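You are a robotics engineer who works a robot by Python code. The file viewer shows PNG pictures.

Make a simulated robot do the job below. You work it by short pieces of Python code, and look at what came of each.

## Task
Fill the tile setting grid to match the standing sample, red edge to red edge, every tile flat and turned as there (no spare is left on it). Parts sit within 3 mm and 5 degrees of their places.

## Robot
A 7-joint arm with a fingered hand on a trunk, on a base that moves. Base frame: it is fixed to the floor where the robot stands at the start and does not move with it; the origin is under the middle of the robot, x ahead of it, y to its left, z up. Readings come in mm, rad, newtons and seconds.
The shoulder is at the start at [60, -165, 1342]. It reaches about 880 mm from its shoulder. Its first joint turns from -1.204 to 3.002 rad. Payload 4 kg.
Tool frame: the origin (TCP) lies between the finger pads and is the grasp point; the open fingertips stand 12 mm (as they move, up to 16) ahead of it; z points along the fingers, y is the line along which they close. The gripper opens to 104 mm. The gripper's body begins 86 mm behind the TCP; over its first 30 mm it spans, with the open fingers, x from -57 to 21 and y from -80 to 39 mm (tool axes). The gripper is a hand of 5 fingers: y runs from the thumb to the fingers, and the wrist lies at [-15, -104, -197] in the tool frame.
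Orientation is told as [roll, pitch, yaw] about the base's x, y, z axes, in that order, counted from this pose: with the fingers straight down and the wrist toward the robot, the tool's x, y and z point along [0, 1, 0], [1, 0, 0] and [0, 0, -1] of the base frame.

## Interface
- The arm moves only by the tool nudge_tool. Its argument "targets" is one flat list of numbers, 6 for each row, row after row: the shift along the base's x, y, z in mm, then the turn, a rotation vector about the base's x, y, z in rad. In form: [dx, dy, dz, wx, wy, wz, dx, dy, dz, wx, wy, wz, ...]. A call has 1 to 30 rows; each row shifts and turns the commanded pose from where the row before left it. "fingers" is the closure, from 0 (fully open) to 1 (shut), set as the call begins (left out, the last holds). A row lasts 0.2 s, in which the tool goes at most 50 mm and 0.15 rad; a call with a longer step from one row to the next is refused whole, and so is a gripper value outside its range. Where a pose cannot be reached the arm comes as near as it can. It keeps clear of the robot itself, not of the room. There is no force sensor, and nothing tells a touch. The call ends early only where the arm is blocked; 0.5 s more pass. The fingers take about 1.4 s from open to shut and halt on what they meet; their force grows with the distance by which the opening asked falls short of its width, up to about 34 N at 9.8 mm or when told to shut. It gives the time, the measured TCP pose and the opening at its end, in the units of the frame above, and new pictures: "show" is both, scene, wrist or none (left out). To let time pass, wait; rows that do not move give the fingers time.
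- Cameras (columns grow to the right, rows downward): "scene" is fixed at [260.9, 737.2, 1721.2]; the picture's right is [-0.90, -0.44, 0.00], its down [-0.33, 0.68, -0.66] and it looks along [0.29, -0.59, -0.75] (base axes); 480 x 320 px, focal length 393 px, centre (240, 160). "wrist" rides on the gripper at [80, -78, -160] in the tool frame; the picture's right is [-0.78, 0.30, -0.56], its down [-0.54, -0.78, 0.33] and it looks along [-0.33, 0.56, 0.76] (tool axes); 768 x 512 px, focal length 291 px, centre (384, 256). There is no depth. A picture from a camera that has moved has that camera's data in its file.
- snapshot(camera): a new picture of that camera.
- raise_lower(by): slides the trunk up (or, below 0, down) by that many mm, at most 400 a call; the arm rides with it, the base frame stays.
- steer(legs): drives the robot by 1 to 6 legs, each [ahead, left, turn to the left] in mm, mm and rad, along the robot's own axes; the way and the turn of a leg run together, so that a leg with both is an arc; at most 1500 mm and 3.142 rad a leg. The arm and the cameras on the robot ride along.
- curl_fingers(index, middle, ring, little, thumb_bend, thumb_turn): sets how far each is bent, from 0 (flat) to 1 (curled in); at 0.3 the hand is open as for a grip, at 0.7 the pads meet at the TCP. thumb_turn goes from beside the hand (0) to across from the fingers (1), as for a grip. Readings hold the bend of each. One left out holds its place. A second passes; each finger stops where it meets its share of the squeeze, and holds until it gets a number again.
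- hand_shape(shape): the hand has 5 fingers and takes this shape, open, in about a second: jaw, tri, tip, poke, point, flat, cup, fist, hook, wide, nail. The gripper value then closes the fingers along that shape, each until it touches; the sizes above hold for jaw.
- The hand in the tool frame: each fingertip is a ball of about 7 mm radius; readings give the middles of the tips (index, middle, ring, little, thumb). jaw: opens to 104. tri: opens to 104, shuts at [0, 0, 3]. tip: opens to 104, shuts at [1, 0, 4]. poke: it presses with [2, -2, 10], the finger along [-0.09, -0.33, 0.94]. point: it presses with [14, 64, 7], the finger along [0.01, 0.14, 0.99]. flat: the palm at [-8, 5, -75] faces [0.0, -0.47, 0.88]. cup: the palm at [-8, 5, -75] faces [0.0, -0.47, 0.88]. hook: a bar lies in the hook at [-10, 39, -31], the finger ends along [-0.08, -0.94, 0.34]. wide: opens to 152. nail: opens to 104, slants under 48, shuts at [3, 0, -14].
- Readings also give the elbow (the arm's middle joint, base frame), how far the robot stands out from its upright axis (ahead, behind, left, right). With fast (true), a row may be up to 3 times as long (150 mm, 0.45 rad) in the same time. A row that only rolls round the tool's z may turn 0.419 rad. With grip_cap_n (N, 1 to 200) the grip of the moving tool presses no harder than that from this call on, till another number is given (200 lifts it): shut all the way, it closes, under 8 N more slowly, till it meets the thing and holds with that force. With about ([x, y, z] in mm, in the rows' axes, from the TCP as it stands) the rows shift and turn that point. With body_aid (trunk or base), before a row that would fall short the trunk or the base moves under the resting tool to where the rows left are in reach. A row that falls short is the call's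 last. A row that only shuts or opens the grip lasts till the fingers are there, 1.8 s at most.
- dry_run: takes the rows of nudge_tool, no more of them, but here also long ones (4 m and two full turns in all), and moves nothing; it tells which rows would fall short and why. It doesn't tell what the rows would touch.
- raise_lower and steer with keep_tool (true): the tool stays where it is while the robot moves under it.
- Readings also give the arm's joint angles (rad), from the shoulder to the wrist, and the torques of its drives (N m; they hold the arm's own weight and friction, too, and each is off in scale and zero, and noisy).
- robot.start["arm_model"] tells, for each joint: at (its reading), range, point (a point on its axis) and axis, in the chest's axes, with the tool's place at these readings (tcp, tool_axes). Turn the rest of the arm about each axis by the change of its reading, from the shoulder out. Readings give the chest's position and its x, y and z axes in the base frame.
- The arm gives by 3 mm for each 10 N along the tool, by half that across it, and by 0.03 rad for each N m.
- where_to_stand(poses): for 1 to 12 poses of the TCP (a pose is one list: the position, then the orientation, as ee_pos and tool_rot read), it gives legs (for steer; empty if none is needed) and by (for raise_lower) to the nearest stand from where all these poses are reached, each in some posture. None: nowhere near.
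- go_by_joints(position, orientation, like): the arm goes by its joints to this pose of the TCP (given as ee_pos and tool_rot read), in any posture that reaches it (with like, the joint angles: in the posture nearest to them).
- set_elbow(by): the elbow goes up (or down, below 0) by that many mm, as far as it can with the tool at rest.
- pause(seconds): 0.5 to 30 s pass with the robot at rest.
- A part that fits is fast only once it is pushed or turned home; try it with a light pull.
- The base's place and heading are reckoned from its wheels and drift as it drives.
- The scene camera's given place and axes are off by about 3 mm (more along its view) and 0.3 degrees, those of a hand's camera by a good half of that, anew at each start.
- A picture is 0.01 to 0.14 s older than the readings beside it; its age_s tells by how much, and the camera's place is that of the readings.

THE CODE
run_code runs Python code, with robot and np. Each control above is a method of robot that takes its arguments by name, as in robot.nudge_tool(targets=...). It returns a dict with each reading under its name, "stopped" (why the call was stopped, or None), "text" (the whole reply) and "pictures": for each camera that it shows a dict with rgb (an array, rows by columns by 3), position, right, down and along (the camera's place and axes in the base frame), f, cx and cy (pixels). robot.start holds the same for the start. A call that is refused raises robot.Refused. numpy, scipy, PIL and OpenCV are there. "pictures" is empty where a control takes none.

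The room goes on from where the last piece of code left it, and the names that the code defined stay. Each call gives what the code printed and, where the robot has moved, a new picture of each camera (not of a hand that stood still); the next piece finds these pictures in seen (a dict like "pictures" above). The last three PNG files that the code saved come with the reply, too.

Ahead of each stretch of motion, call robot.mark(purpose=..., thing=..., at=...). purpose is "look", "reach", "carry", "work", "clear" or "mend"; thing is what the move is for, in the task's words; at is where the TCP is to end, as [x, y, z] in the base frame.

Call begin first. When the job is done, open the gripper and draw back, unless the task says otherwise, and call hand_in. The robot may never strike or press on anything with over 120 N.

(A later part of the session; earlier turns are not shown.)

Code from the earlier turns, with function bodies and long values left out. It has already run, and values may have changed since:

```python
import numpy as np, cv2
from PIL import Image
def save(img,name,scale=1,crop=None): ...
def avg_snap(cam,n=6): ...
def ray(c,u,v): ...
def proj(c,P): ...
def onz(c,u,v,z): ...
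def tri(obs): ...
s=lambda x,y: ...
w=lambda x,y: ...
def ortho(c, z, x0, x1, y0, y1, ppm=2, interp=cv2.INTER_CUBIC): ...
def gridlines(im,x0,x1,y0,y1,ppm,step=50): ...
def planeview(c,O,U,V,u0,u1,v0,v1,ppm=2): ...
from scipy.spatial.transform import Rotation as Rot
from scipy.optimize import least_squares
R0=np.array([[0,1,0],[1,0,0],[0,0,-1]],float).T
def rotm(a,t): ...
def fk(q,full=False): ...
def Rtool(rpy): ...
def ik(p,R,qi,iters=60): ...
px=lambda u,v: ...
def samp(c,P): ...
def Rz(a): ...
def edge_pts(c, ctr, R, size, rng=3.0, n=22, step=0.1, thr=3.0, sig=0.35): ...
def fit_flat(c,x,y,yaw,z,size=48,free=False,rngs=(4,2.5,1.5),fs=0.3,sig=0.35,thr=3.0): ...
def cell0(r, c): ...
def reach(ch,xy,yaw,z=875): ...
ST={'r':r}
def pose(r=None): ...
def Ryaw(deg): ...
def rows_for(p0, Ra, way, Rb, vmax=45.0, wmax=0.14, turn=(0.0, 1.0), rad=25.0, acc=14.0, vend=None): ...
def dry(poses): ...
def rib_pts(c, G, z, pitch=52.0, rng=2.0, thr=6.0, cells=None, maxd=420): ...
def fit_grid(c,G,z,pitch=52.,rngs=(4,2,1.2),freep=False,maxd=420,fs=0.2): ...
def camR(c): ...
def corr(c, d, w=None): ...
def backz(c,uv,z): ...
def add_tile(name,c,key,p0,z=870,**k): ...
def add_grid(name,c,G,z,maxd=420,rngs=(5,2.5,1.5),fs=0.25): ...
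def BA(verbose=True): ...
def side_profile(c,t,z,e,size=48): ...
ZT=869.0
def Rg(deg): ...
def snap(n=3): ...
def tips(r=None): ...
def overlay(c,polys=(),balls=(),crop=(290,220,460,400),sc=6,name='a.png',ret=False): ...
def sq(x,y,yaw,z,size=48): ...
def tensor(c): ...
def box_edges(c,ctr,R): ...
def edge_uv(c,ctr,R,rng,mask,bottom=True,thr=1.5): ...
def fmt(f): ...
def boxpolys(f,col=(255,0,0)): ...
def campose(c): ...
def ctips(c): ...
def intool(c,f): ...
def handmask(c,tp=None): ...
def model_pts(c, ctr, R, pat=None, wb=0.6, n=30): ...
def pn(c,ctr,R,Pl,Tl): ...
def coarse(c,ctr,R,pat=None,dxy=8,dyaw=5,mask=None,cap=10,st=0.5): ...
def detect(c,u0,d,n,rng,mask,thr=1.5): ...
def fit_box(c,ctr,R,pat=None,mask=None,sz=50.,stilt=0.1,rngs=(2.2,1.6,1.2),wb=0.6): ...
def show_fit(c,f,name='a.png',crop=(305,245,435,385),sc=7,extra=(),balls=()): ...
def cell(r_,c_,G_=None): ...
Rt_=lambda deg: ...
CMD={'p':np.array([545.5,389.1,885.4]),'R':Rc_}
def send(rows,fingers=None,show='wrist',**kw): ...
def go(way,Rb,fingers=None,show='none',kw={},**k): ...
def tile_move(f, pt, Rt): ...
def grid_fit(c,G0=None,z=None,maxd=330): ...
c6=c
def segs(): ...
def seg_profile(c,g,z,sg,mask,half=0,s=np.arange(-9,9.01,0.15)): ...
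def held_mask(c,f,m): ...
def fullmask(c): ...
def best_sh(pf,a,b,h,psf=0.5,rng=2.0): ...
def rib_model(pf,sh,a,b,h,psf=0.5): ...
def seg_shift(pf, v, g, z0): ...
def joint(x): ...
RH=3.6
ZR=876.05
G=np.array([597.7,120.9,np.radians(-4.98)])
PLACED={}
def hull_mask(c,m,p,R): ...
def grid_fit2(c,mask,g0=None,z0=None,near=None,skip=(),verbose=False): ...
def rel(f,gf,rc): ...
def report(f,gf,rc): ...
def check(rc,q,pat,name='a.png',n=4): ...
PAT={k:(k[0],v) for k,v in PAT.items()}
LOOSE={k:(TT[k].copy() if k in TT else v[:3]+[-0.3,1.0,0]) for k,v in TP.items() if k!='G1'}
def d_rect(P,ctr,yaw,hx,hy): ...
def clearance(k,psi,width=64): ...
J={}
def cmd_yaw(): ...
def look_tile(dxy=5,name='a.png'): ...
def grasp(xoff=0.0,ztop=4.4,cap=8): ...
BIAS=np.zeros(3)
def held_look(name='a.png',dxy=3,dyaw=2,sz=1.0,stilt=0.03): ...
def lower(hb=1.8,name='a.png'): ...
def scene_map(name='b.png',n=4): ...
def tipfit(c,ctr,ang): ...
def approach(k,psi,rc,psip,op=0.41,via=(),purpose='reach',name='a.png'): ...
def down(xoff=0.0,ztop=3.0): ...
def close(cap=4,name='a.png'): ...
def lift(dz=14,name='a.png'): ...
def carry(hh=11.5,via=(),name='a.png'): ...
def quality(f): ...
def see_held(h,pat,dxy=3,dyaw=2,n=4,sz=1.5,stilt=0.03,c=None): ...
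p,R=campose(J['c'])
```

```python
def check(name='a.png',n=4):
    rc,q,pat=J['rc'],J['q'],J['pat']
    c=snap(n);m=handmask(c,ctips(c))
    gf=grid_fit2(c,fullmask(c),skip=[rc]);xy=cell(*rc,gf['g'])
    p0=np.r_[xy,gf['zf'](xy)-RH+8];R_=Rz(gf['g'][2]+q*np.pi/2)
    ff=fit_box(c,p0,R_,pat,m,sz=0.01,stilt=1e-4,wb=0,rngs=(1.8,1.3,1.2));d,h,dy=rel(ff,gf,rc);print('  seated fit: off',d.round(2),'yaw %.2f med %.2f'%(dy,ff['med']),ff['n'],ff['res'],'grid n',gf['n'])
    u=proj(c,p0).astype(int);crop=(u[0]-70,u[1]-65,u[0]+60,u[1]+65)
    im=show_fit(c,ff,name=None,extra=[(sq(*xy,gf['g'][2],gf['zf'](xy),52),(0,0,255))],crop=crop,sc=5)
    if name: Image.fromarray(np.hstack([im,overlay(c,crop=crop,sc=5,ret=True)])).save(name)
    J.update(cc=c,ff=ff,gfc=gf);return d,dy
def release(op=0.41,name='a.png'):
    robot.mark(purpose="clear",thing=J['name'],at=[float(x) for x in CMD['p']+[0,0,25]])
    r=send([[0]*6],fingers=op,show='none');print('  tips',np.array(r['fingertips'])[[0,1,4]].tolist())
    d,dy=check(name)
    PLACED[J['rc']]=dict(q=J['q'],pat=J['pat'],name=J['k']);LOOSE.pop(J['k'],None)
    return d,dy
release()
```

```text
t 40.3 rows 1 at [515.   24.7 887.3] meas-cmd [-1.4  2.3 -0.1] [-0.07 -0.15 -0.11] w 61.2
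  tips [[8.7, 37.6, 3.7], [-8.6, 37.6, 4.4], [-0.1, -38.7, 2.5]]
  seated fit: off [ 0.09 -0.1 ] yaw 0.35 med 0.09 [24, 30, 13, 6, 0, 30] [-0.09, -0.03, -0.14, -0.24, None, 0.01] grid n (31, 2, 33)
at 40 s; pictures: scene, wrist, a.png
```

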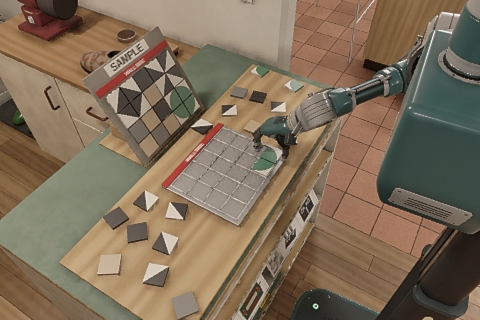

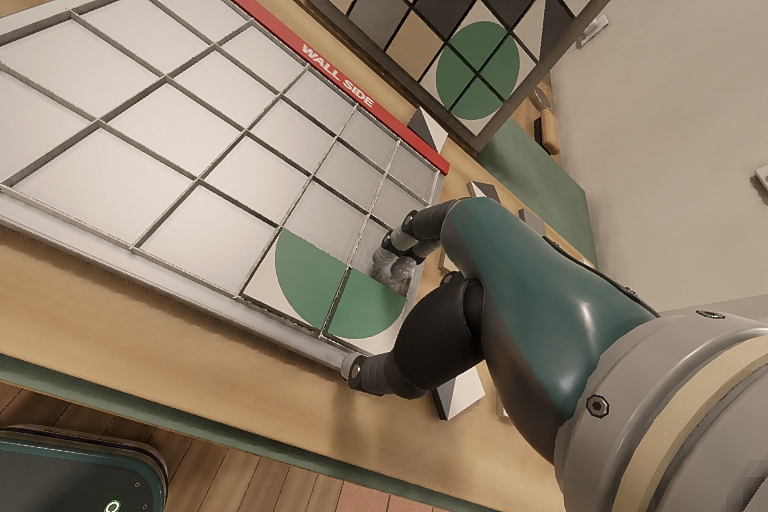

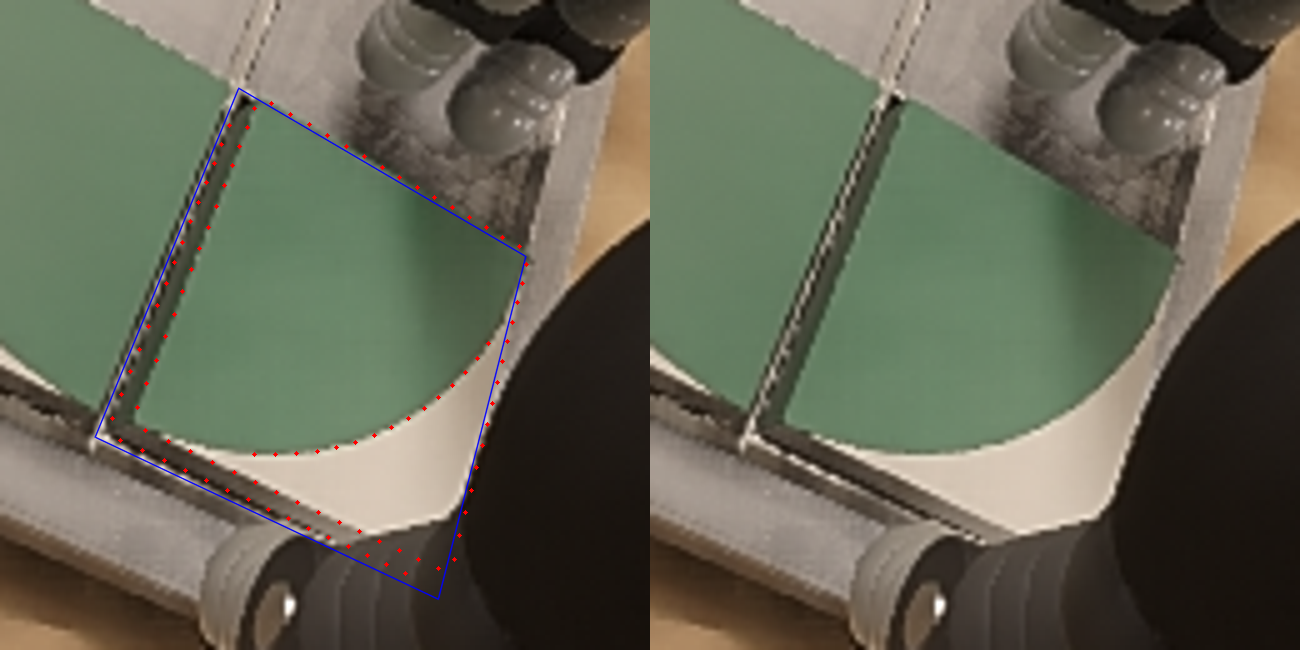

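```python
def pick(k,psi,rc,psip,op=0.41,via=(),xoff=0.0,ztop=3.0):
    approach(k,psi,rc,psip,op=op,via=via,name='a.png')
    assert np.linalg.norm(J['f']['p'][:2]-LOOSE[k][:2])<4.5 and J['score']>0.35 and J['f']['med']<0.25,'tile moved or poor fit'
    down(xoff,ztop);close(name='b.png')
    assert 39<ST['r']['width']<50 and J['h'][0][2]<4.3,'grip doubtful'
pick('H7',23.4,(1,4),-5,xoff=1.0)
lift(name='b.png');assert ST['r']['width']>38
carry(name='c.png')
```

```text
H7 psi 23.4 q 0 index:D3 24 middle:D3 8 thumb:B3 25
 t 42.6 rows 9 at [ 577.5 -188.1  894.6] meas-cmd [0.  1.5 0.6] [ 0.11  0.17 -0.07] w 61.2
  score 0.70 p [ 580.32 -189.05  868.73] yaw 23.22 tilt [0. 0.] n [29, 30, 19, 25, 48, 29] med 0.09 sd [0.17 0.08 0.3 ] moved [2.9 0.5] in tool [-2.7  1.7 25.1]
  z by picture 871.85
 t 43.9 rows 4 at [ 580.8 -190.8  871.5] meas-cmd [ 0.2  1.3 -0.7] [0.11 0.17 0.16] w 61.2
  down: score 0.65 in tool [1.72 0.45 3.71] [27, 30, 23, 15, 51, 30] sd [0.16 0.07 0.27] cmd z 872.15
 t 45.2 rows 1 at [ 580.9 -191.   871.6] meas-cmd [ 0.3  1.1 -0.6] [0.07 0.28 0.16] w 43.9
  tips [[8.9, 27.9, 4.6], [-7.6, 28.2, 3.9], [-25.4, -6.8, -57.5], [-36.1, -7.4, -64.5], [0.3, -30.7, 3.4]] [0.54, 0.54, 0.97, 0.98, 0.52, 1.0]
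  gripped p [ 576.81 -189.95  869.08] yaw 22.49 tilt [-0.1 -0.2] n [10, 30, 10, 17, 41, 25] med 0.09 sd [0.21 0.08 0.35] in tool [ 2.19 -2.57  3.72]
 t 46.2 rows 3 at [ 581.4 -191.   886.9] meas-cmd [0.8 1.1 0.7] [0.01 0.13 0.16] w 43.3
  tips [[7.5, 28.0, 3.5], [-7.6, 28.2, 3.9], [-25.4, -5.0, -62.5], [-36.1, -7.2, -67.2], [0.3, -30.7, 3.4]] [0.54, 0.54, 1.0, 1.0, 0.52, 1.0]
  lifted p [ 576.19 -189.5   883.46] yaw 22.00 tilt [-0.3 -0.5] n [13, 30, 11, 19, 42, 25] med 0.08 sd [0.29 0.1  0.49] in tool [ 2.28 -2.81  3.81] change [ 0.09 -0.24  0.09]
 t 48.4 rows 9 at [617.6  13.8 894.8] meas-cmd [ 0.3  1.2 -0.9] [0.07 0.12 0.09] w 15.4
Traceback (most recent call last):
  File "code45", line 9, in <module>
    carry(name='c.png')
    ~~~~~^^^^^^^^^^^^^^
  File "code41", line 9, in carry
    assert r['width']>35,'tile lost'
           ^^^^^^^^^^^^^
AssertionError: tile lost
at 48 s; pictures: scene, wrist, a.png, b.png
```

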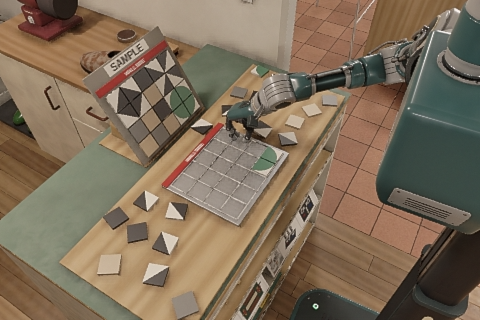

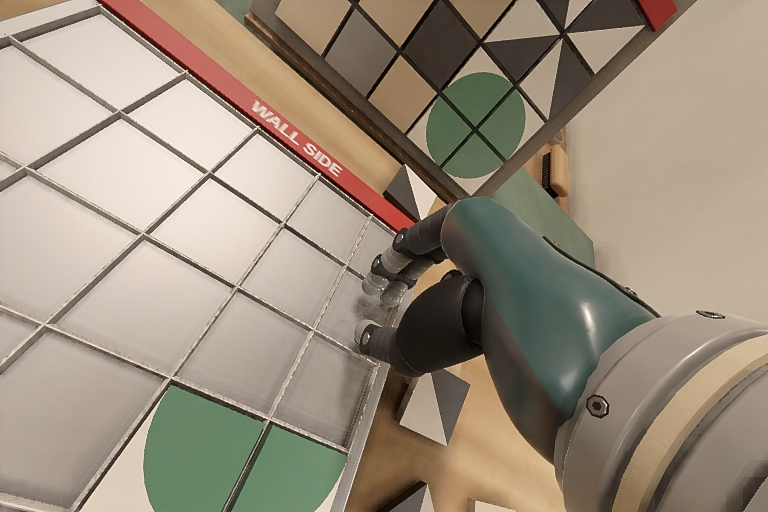

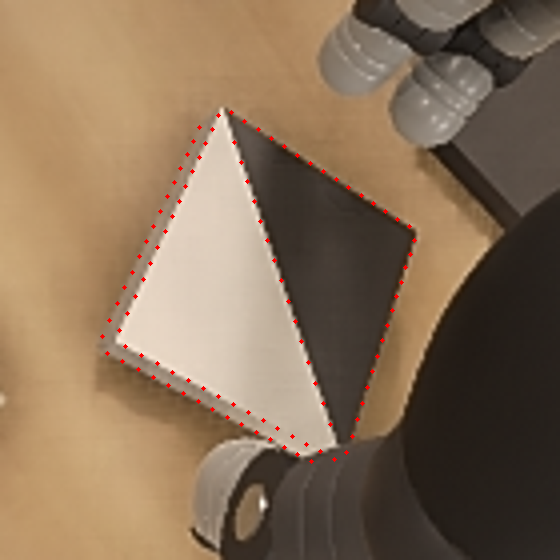

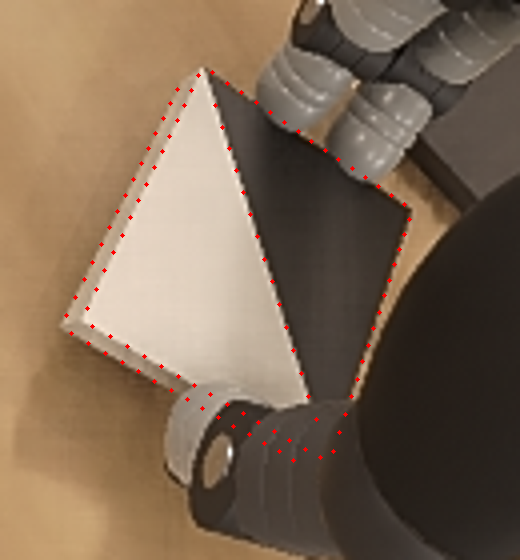

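```python
r=ST['r'];print(r['text'])
c=snap(5);s_=scene_map()
save(c['rgb'],'a.png',6,(350,330,530,512))
o=ortho(c,ZT,470,720,-170,60,4); Image.fromarray(gridlines(o,470,720,-170,60,4,20)).save('c.png')
```

```text
time: 48.4
ee_pos: [617.6, 13.8, 894.8]
tool_rot: [-0.004, 0.012, -0.062]
width: 15.4
shape: tri
bend: [0.65, 0.65, 0.95, 0.96, 0.63, 1.0]
fingertips: [[7.0, 13.0, 3.5], [-7.9, 13.0, 3.5], [-25.0, -7.4, -55.4], [-37.3, -9.7, -61.9], [0.1, -17.0, 2.8]]
joint angles: [0.284, 0.876, -0.738, 1.929, 0.321, -1.098, 0.935]
joint torques: [10.67, 6.58, 5.42, 4.32, -0.54, 0.22, -0.16]
elbow: [266.6, -197.8, 1130.2]
joints allow a turn about the tool's z of: [1.92, -3.84]
trunk travel left (down, up): [-837.0, 73.0]
robot x, y, heading: [130.6, 224.2, -0.001]
stands out: [541.0, 240.0, 240.0, 502.0]
chest position: [131.1, 219.9, 1340.3]
chest axes: [[1.0, -0.0006, -0.0016], [0.0006, 1.0, 0.003], [0.0016, -0.003, 1.0]]
at 49 s; pictures: b.png, a.png, c.png
```

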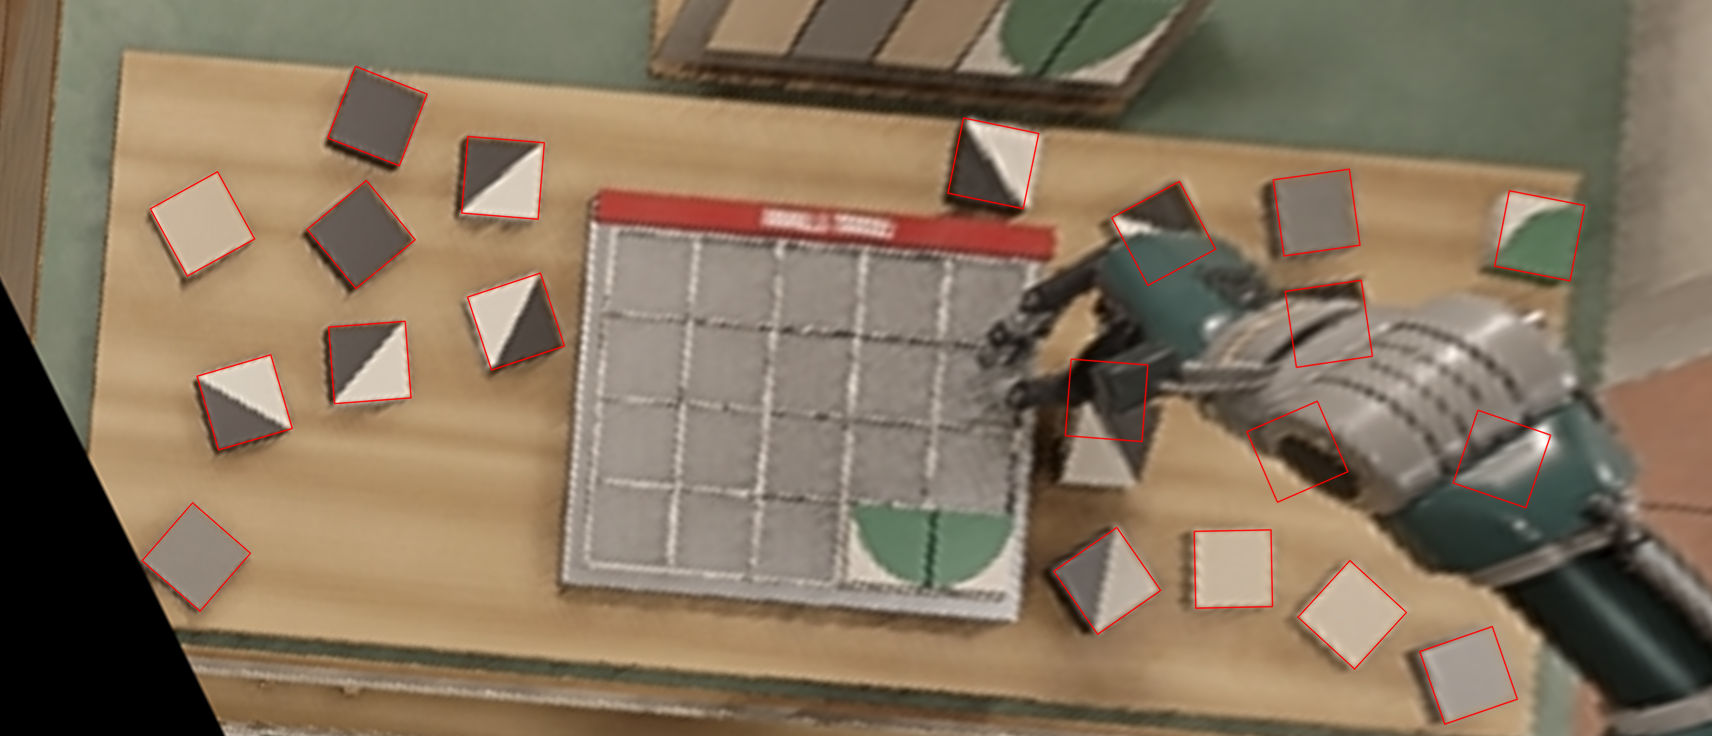

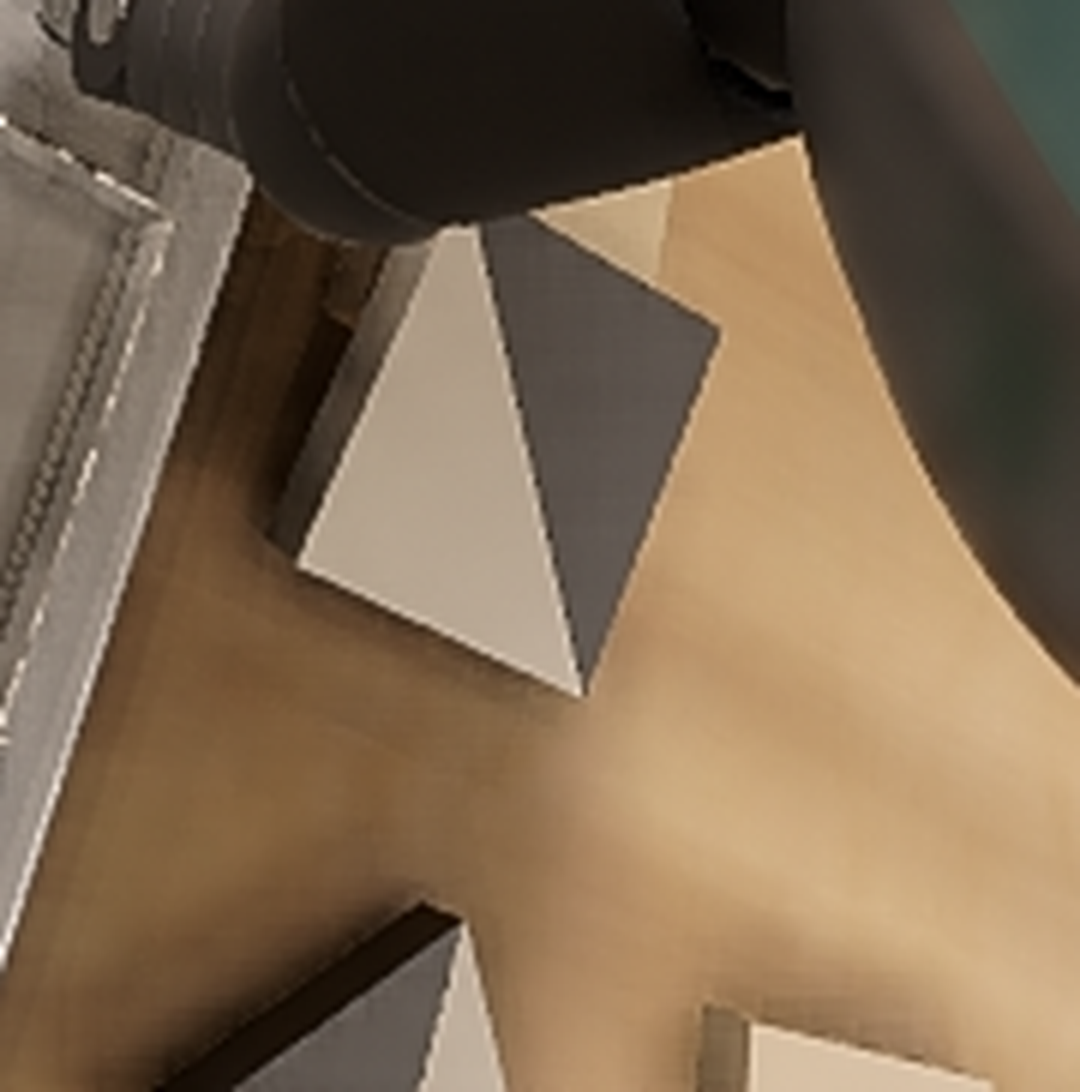

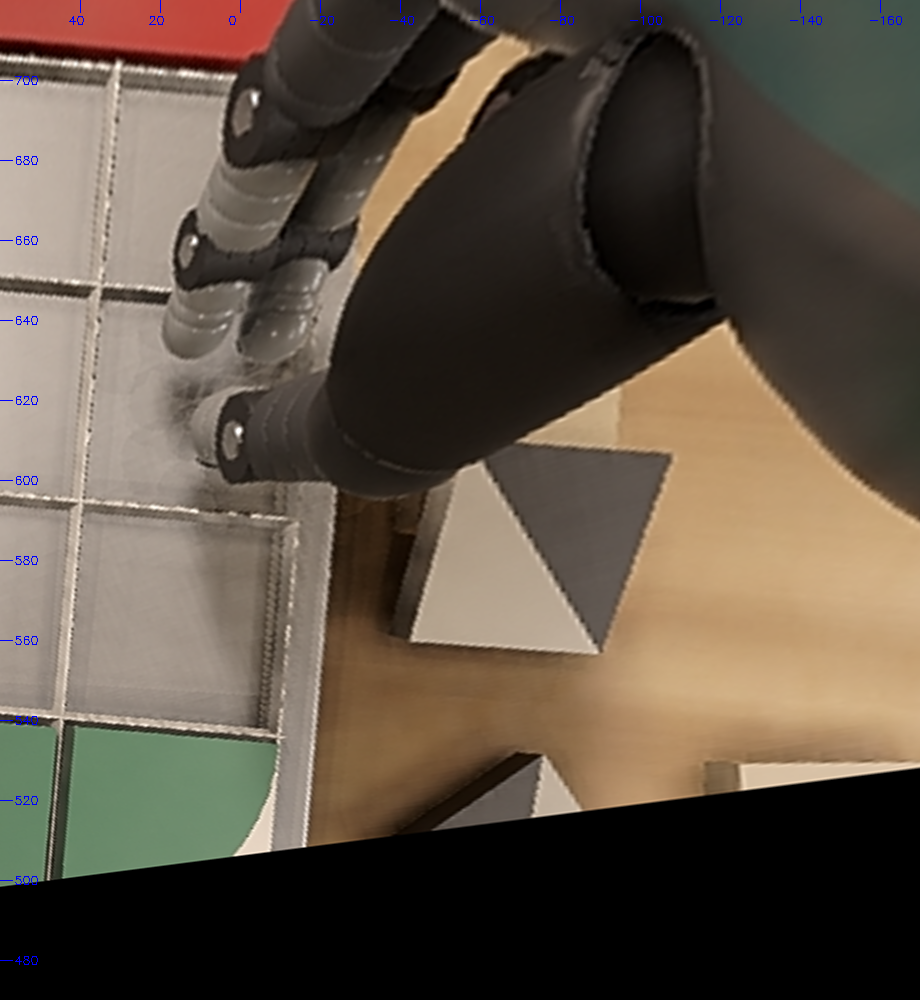

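```python
uv=np.array([(350+299/6,330+567/6),(350+584/6,330+695/6),(350+720/6,330+331/6)])
L3=np.array([[-24,24,0],[-24,-24,0],[24,-24,0]])
def ff_(v):
    R=Rot.from_rotvec(v[3:]).as_matrix();return np.r_[(proj(c,v[:3]+L3@R.T)-uv).ravel(),(v[2]-875)*0.2,v[3]*5]
sol=least_squares(ff_,[580,-70,875,0,-0.28,-0.07]);v=sol.x;print(v,sol.fun.round(2))
m=fullmask(c);m=np.maximum(m,cv2.dilate((c['rgb'].max(2)<45).astype(np.uint8),np.ones((3,3),np.uint8))*(np.arange(512)[:,None]<375))
pat=PAT['H7'];f=fit_box(c,v[:3],Rot.from_rotvec(v[3:]).as_matrix(),pat,m,sz=3,stilt=0.1);print(fmt(f))
print('bottom corners',(f['p']+np.array([[sx*24,sy*24,-8] for sx in(-1,1) for sy in (1,-1)])@f['R'].T).round(1))
show_fit(c,f,'a.png',crop=(370,340,500,470),sc=6)
fH=f
Rb=f['R']@Ryaw(90);pg=f['p']-Rb@np.array([0,-0.3,2.8]);print(pg,np.degrees(Rot.from_matrix(Rb@R0.T).as_euler('xyz')))
for l in ([9,36,4],[-9,36,4],[0,-37,2.7]):
    P=pg+Rb@l;print(P.round(1),'to grid',d_rect(P,G[:2]+Rz(G[2])[:2,:2]@[3,0],G[2],120,142).round(1),'to B2',d_rect(P,LOOSE['B2'][:2],LOOSE['B2'][2],24,24).round(1))
rv=Rot.from_matrix(Rb@CMD['R'].T).as_rotvec()
print(robot.dry_run(targets=[float(x) for x in [*(pg+[0,0,25]-CMD['p']),*rv,0,0,-25,0,0,0]])['text'])
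o=ortho(c6,872.5,480,730,230,280,8);o2=ortho(c,872.5,520,620,-40,10,8);Image.fromarray(gridlines(o2,520,620,-40,10,8,10)).save('b.png')
```

```text
[ 5.81238225e+02 -7.02827874e+01  8.73287203e+02 -4.98861091e-03
 -2.96935009e-01 -6.09781871e-02] [ 0.04  0.01 -0.14  0.17  0.13 -0.22 -0.34 -0.02]
p [580.98 -68.28 875.36] yaw -3.92 tilt [-16.4   1.1] n [8, 10, 30, 29, 6, 19] med 0.05 sd [0.09 0.56 0.64]
bottom corners [[562.  -42.9 860.8]
 [558.7 -90.8 860.8]
 [607.9 -46.1 874.6]
 [604.6 -94.  874.6]]
[580.19928673 -67.92164575 878.03746742] [-1.66573962e+01  1.21828611e-02  8.60718410e+01]
[575.2 -31.5 871.6] to grid 11.8 to B2 17.9
[592.4 -32.7 876.8] to grid 11.5 to B2 12.2
[ 578.4 -104.9  875.5] to grid 84.6 to B2 13.6
every row is in reach
fingertips at the last pose, as now bent (base frame): [[573.0, -58.0, 872.0], [589.0, -60.0, 876.0], [587.0, -74.0, 938.0], [596.0, -77.0, 948.0], [579.0, -78.0, 875.0]]
at 49 s; pictures: scene, wrist, a.png, b.png
```

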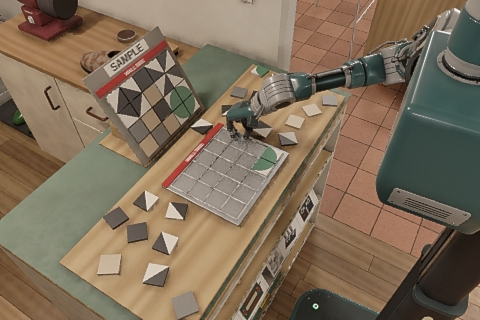

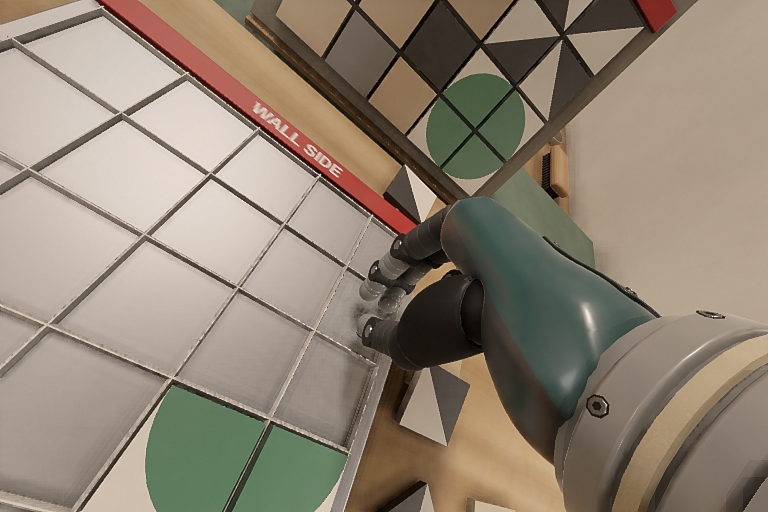

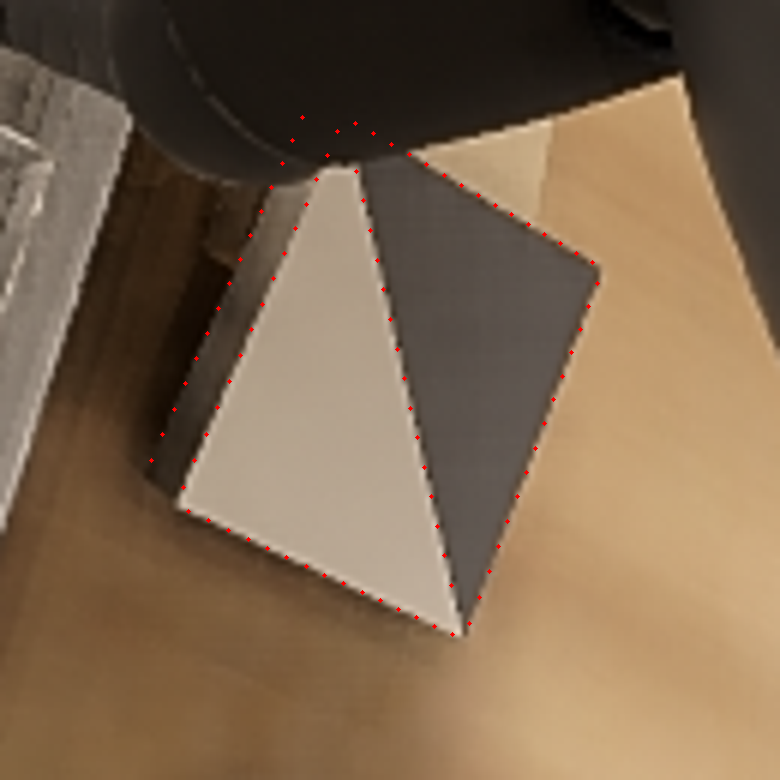

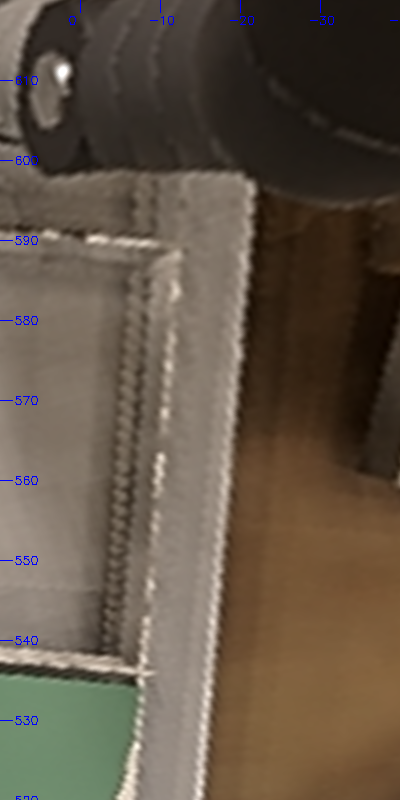

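```python
robot.mark(purpose="mend",thing="fallen diagonal tile",at=[float(x) for x in pg])
hov=pg-Rb[:,2]*26
J.update(q=0,rc=(1,4))
go([CMD['p']+[0,-6,24],hov-Rb[:,2]*20,hov],Rb,fingers=0.42,turn=(0.1,0.85),vmax=30,acc=9)
c=snap(4);m=handmask(c,ctips(c))
b=coarse(c,fH['p'],fH['R'],pat,dxy=5,dyaw=3,mask=m);f=fit_box(c,b[1],b[2],pat,m,sz=1.5,stilt=0.02);h=intool(c,f)
print(b[0],fmt(f),h[0].round(2));J.update(f=f,h=h,c=c,score=b[0]);show_fit(c,f,'a.png',sc=5);
```

```text
t 52.2 rows 15 at [572.2 -66.4 903.4] meas-cmd [-0.6  1.   0.5] [-0.11 -0.07 -0.01] w 58.2
0.6637279244276114 p [580.62 -66.63 875.85] yaw -3.90 tilt [-16.5   1. ] n [23, 30, 30, 17, 45, 30] med 0.08 sd [0.37 0.2  0.47] [-0.04 -1.04 30.1 ]
at 52 s; pictures: scene, wrist, a.png
```

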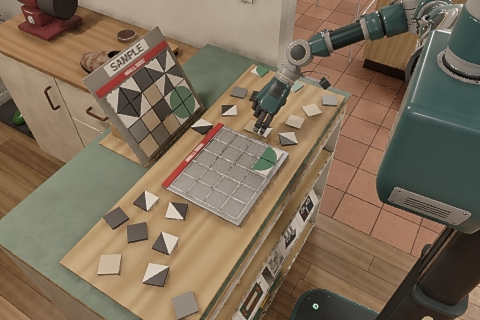

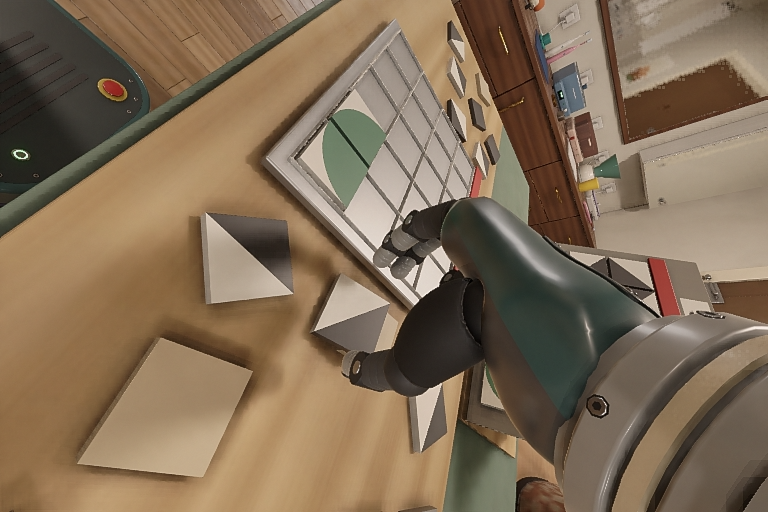

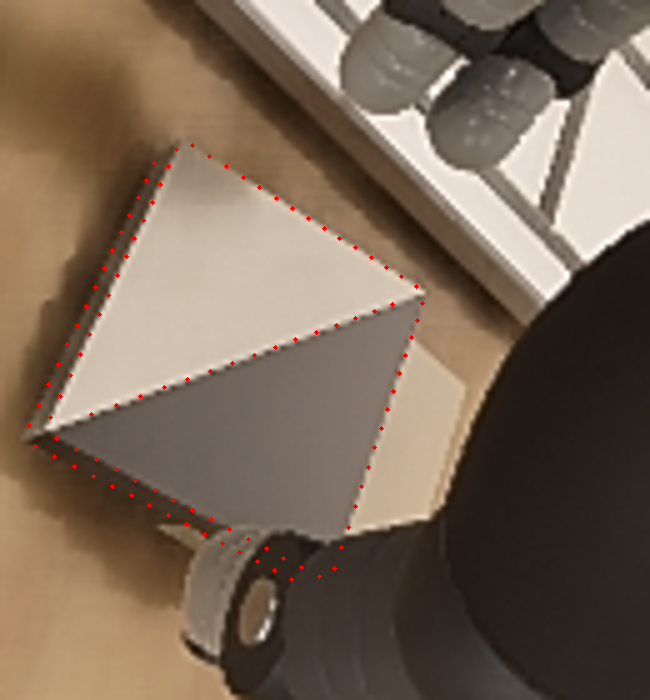

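```python
p,R=campose(c);pc=CMD['p']+CMD['R']@(h[0]-np.array([0.5,-0.8,2.6]))
go([pc-CMD['R'][:,2]*14,pc],CMD['R'],rad=4,acc=6)
c,f,h=see_held((np.array([0.5,-0.8,2.6]),h[1]),pat,dxy=5,dyaw=2,sz=1.0,stilt=0.01);J.update(f=f,h=h,c=c);print(fmt(f),h[0].round(2))
assert abs(h[0][2]-2.6)<1.3 and abs(h[0][1])<3
close(cap=6,name='a.png')
assert 38<ST['r']['width']<50
lift(16,name='b.png')
```

```text
t 53.4 rows 4 at [579.8 -67.9 876.7] meas-cmd [-1.3  0.3 -0.1] [-0.22 -0.06 -0.01] w 58.2
p [580.74 -68.51 875.24] yaw -4.01 tilt [-16.4   1.2] n [8, 30, 30, 17, 46, 30] med 0.08 sd [0.34 0.19 0.42] [ 0.44 -1.55  1.76]
 t 54.5 rows 1 at [579.8 -68.  876.7] meas-cmd [-1.3  0.2 -0.1] [-0.22 -0.06 -0.01] w 43.3
  tips [[8.7, 29.7, 4.0], [-9.3, 29.6, 3.6], [-24.5, -7.0, -57.6], [-35.4, -7.6, -62.5], [0.4, -30.1, 3.0]] [0.53, 0.53, 0.96, 0.97, 0.54, 1.0]
  gripped p [580.49 -68.52 875.29] yaw -3.60 tilt [-16.3   1.3] n [7, 9, 30, 7, 39, 30] med 0.08 sd [0.3  0.17 0.37] in tool [ 0.67 -1.47  1.63]
 t 55.6 rows 3 at [580.4 -67.4 892.6] meas-cmd [-0.7  0.8 -0.2] [-0.22 -0.06 -0.01] w 42.0
  tips [[8.2, 27.7, 3.7], [-8.3, 27.6, 4.7], [-25.0, -5.7, -65.5], [-36.4, -7.6, -69.8], [0.4, -30.1, 3.0]] [0.53, 0.53, 1.0, 1.0, 0.53, 1.0]
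  lifted p [579.87 -68.42 892.53] yaw -3.60 tilt [-16.5   1.9] n [2, 9, 30, 8, 37, 30] med 0.06 sd [0.49 0.27 0.61] in tool [ 0.8  -1.93  1.25] change [ 0.12 -0.46 -0.38]
at 56 s; pictures: scene, wrist, a.png, b.png
```

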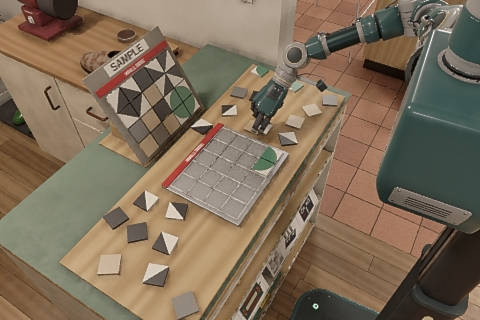

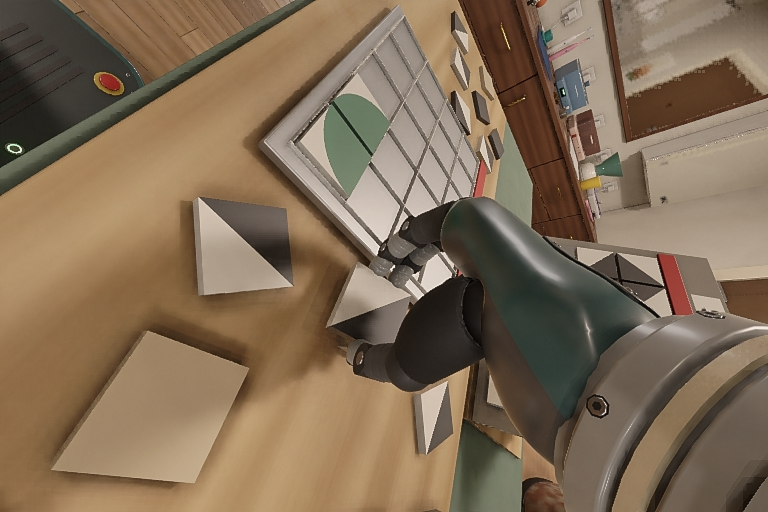

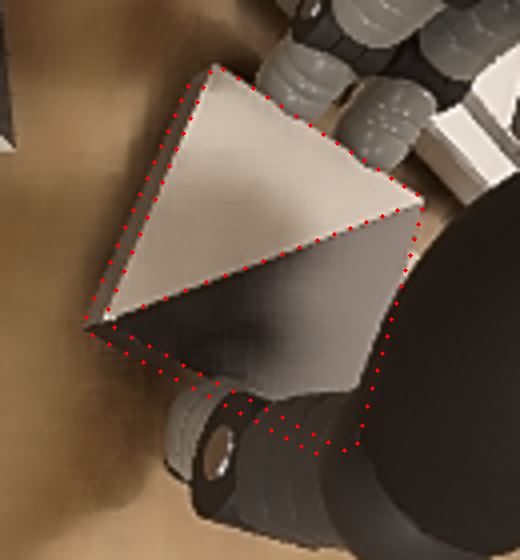

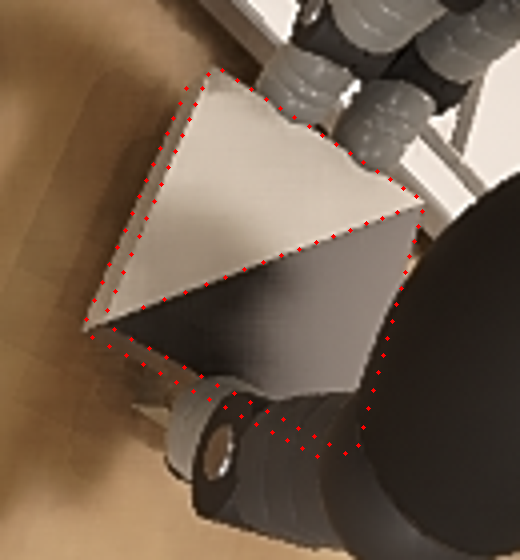

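```python
carry(hh=12)
```

```text
t 57.3 rows 6 at [613.7  18.5 892.8] meas-cmd [-1.8  1.6 -0.9] [ 0.09  0.05 -0.19] w 41.9
  grid [599.31 121.15] -4.89 z 876.65 n (20, 4, 24) sd [0.07 0.19 0.19] | tile off [-1.9   3.17] above floor 10.87 yaw -0.10 tilt [-0.3 -0.1] n [7, 8, 26, 8, 39, 30] med 0.09 sd [0.27 0.24 0.61]
  in tool [ 0.58 -1.77  1.76] change [-0.22  0.16  0.51]
at 57 s; pictures: scene, wrist, a.png
```

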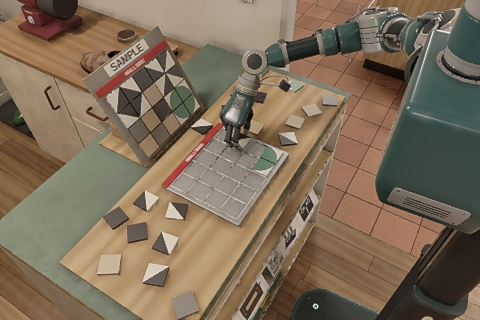

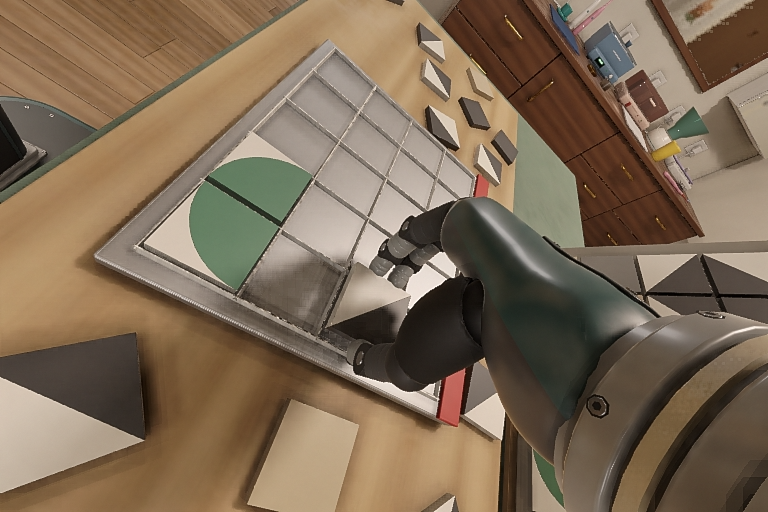

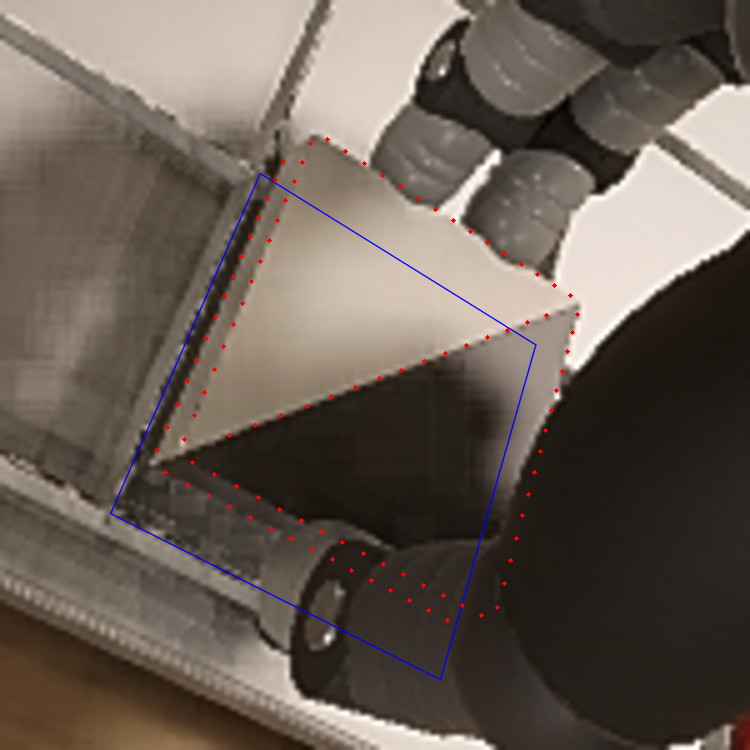

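```python
gf=grid_fit2(J['c'],held_mask(J['c'],J['f'],fullmask(J['c'])),verbose=True)
lower(4.7)
```

```text
('rib', 0, -2, 0) -0.22 0.64
('rib', 0, -2, 1) -0.26 0.65
('rib', 0, -2, 2) -0.18 0.66
('rib', 0, -1, 0) -0.01 0.08
('rib', 0, -1, 1) 0.03 0.6
('rib', 0, -1, 2) -0.01 0.61
('rib', 0, 0, -1) 0.01 0.09
('rib', 0, 0, 0) 0.02 0.09
('rib', 0, 0, 1) 0.04 0.09
('rib', 0, 0, 2) 0.14 0.61
('rib', 0, 1, 1) -0.01 0.09
('rib', 0, 1, 2) -0.03 0.09
('rib', 1, -2.5, -0.5) -0.05 0.67
('rib', 1, -2.5, 0.5) -0.05 0.71
('rib', 1, -1.5, -0.5) 0.09 0.64
('rib', 1, -0.5, -0.5) 0.02 0.09
('rib', 1, -0.5, 0.5) 0.02 0.09
('rib', 1, 0.5, -1.5) 0.37 0.66
('rib', 1, 0.5, -0.5) -0.01 0.1
('rib', 1, 0.5, 0.5) -0.03 0.09
('tile', 0, 3, 3) -0.55 0.4
('tile', 1, 3, 3) 0.04 0.4
('tile', 0, 3, 4) 0.04 0.4
('tile', 1, 3, 4) -0.2 0.4
  delta [ 1.67 -3.3  -6.18] [-0.09  0.3   0.1 ]
 t 58.1 rows 3 at [617.2  15.4 887.7] meas-cmd [-0.   1.8  0.2] [ 0.19 -0.25 -0.29] w 41.9
  grid [597.93 120.11] -4.80 z 876.90 n (18, 4, 22) sd [0.07 0.19 0.18] | tile off [ 0.37 -0.29] above floor 5.41 yaw -0.13 tilt [-0.3 -0.4] n [8, 8, 27, 8, 35, 30] med 0.08 sd [0.22 0.2  0.48]
  in tool [ 0.6  -1.77  1.73] change [ 0.02 -0.01 -0.03]
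at 58 s; pictures: scene, wrist, a.png
```

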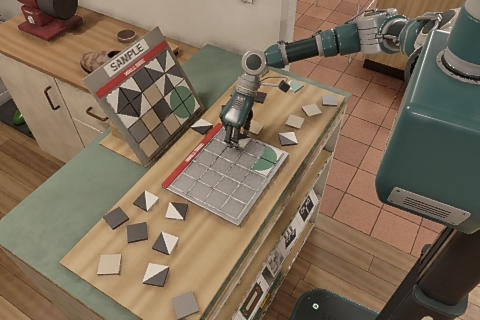

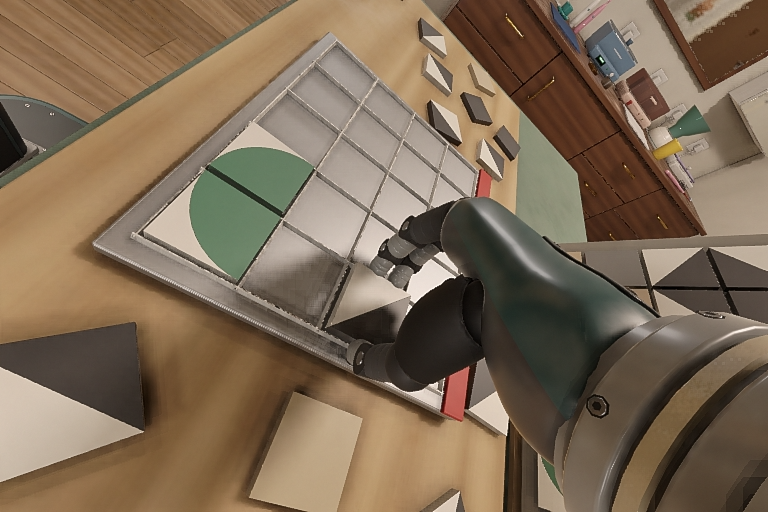

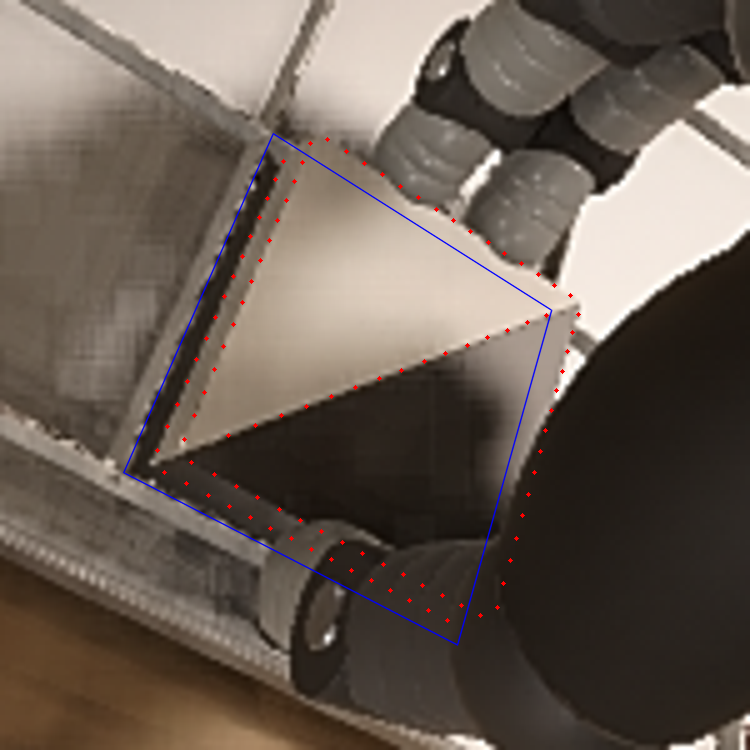

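```python
release()
```

```text
t 59.6 rows 1 at [617.2  15.4 887.9] meas-cmd [-0.   1.8  0.4] [ 0.19 -0.25 -0.29] w 62.7
  tips [[8.3, 38.2, 4.4], [-9.4, 38.0, 3.6], [-0.3, -39.6, 3.1]]
  seated fit: off [-0.21 -0.16] yaw 0.98 med 0.11 [22, 29, 29, 21, 0, 30] [-0.31, -0.07, -0.05, -0.13, None, 0.09] grid n (18, 4, 22)
at 60 s; pictures: scene, wrist, a.png
```

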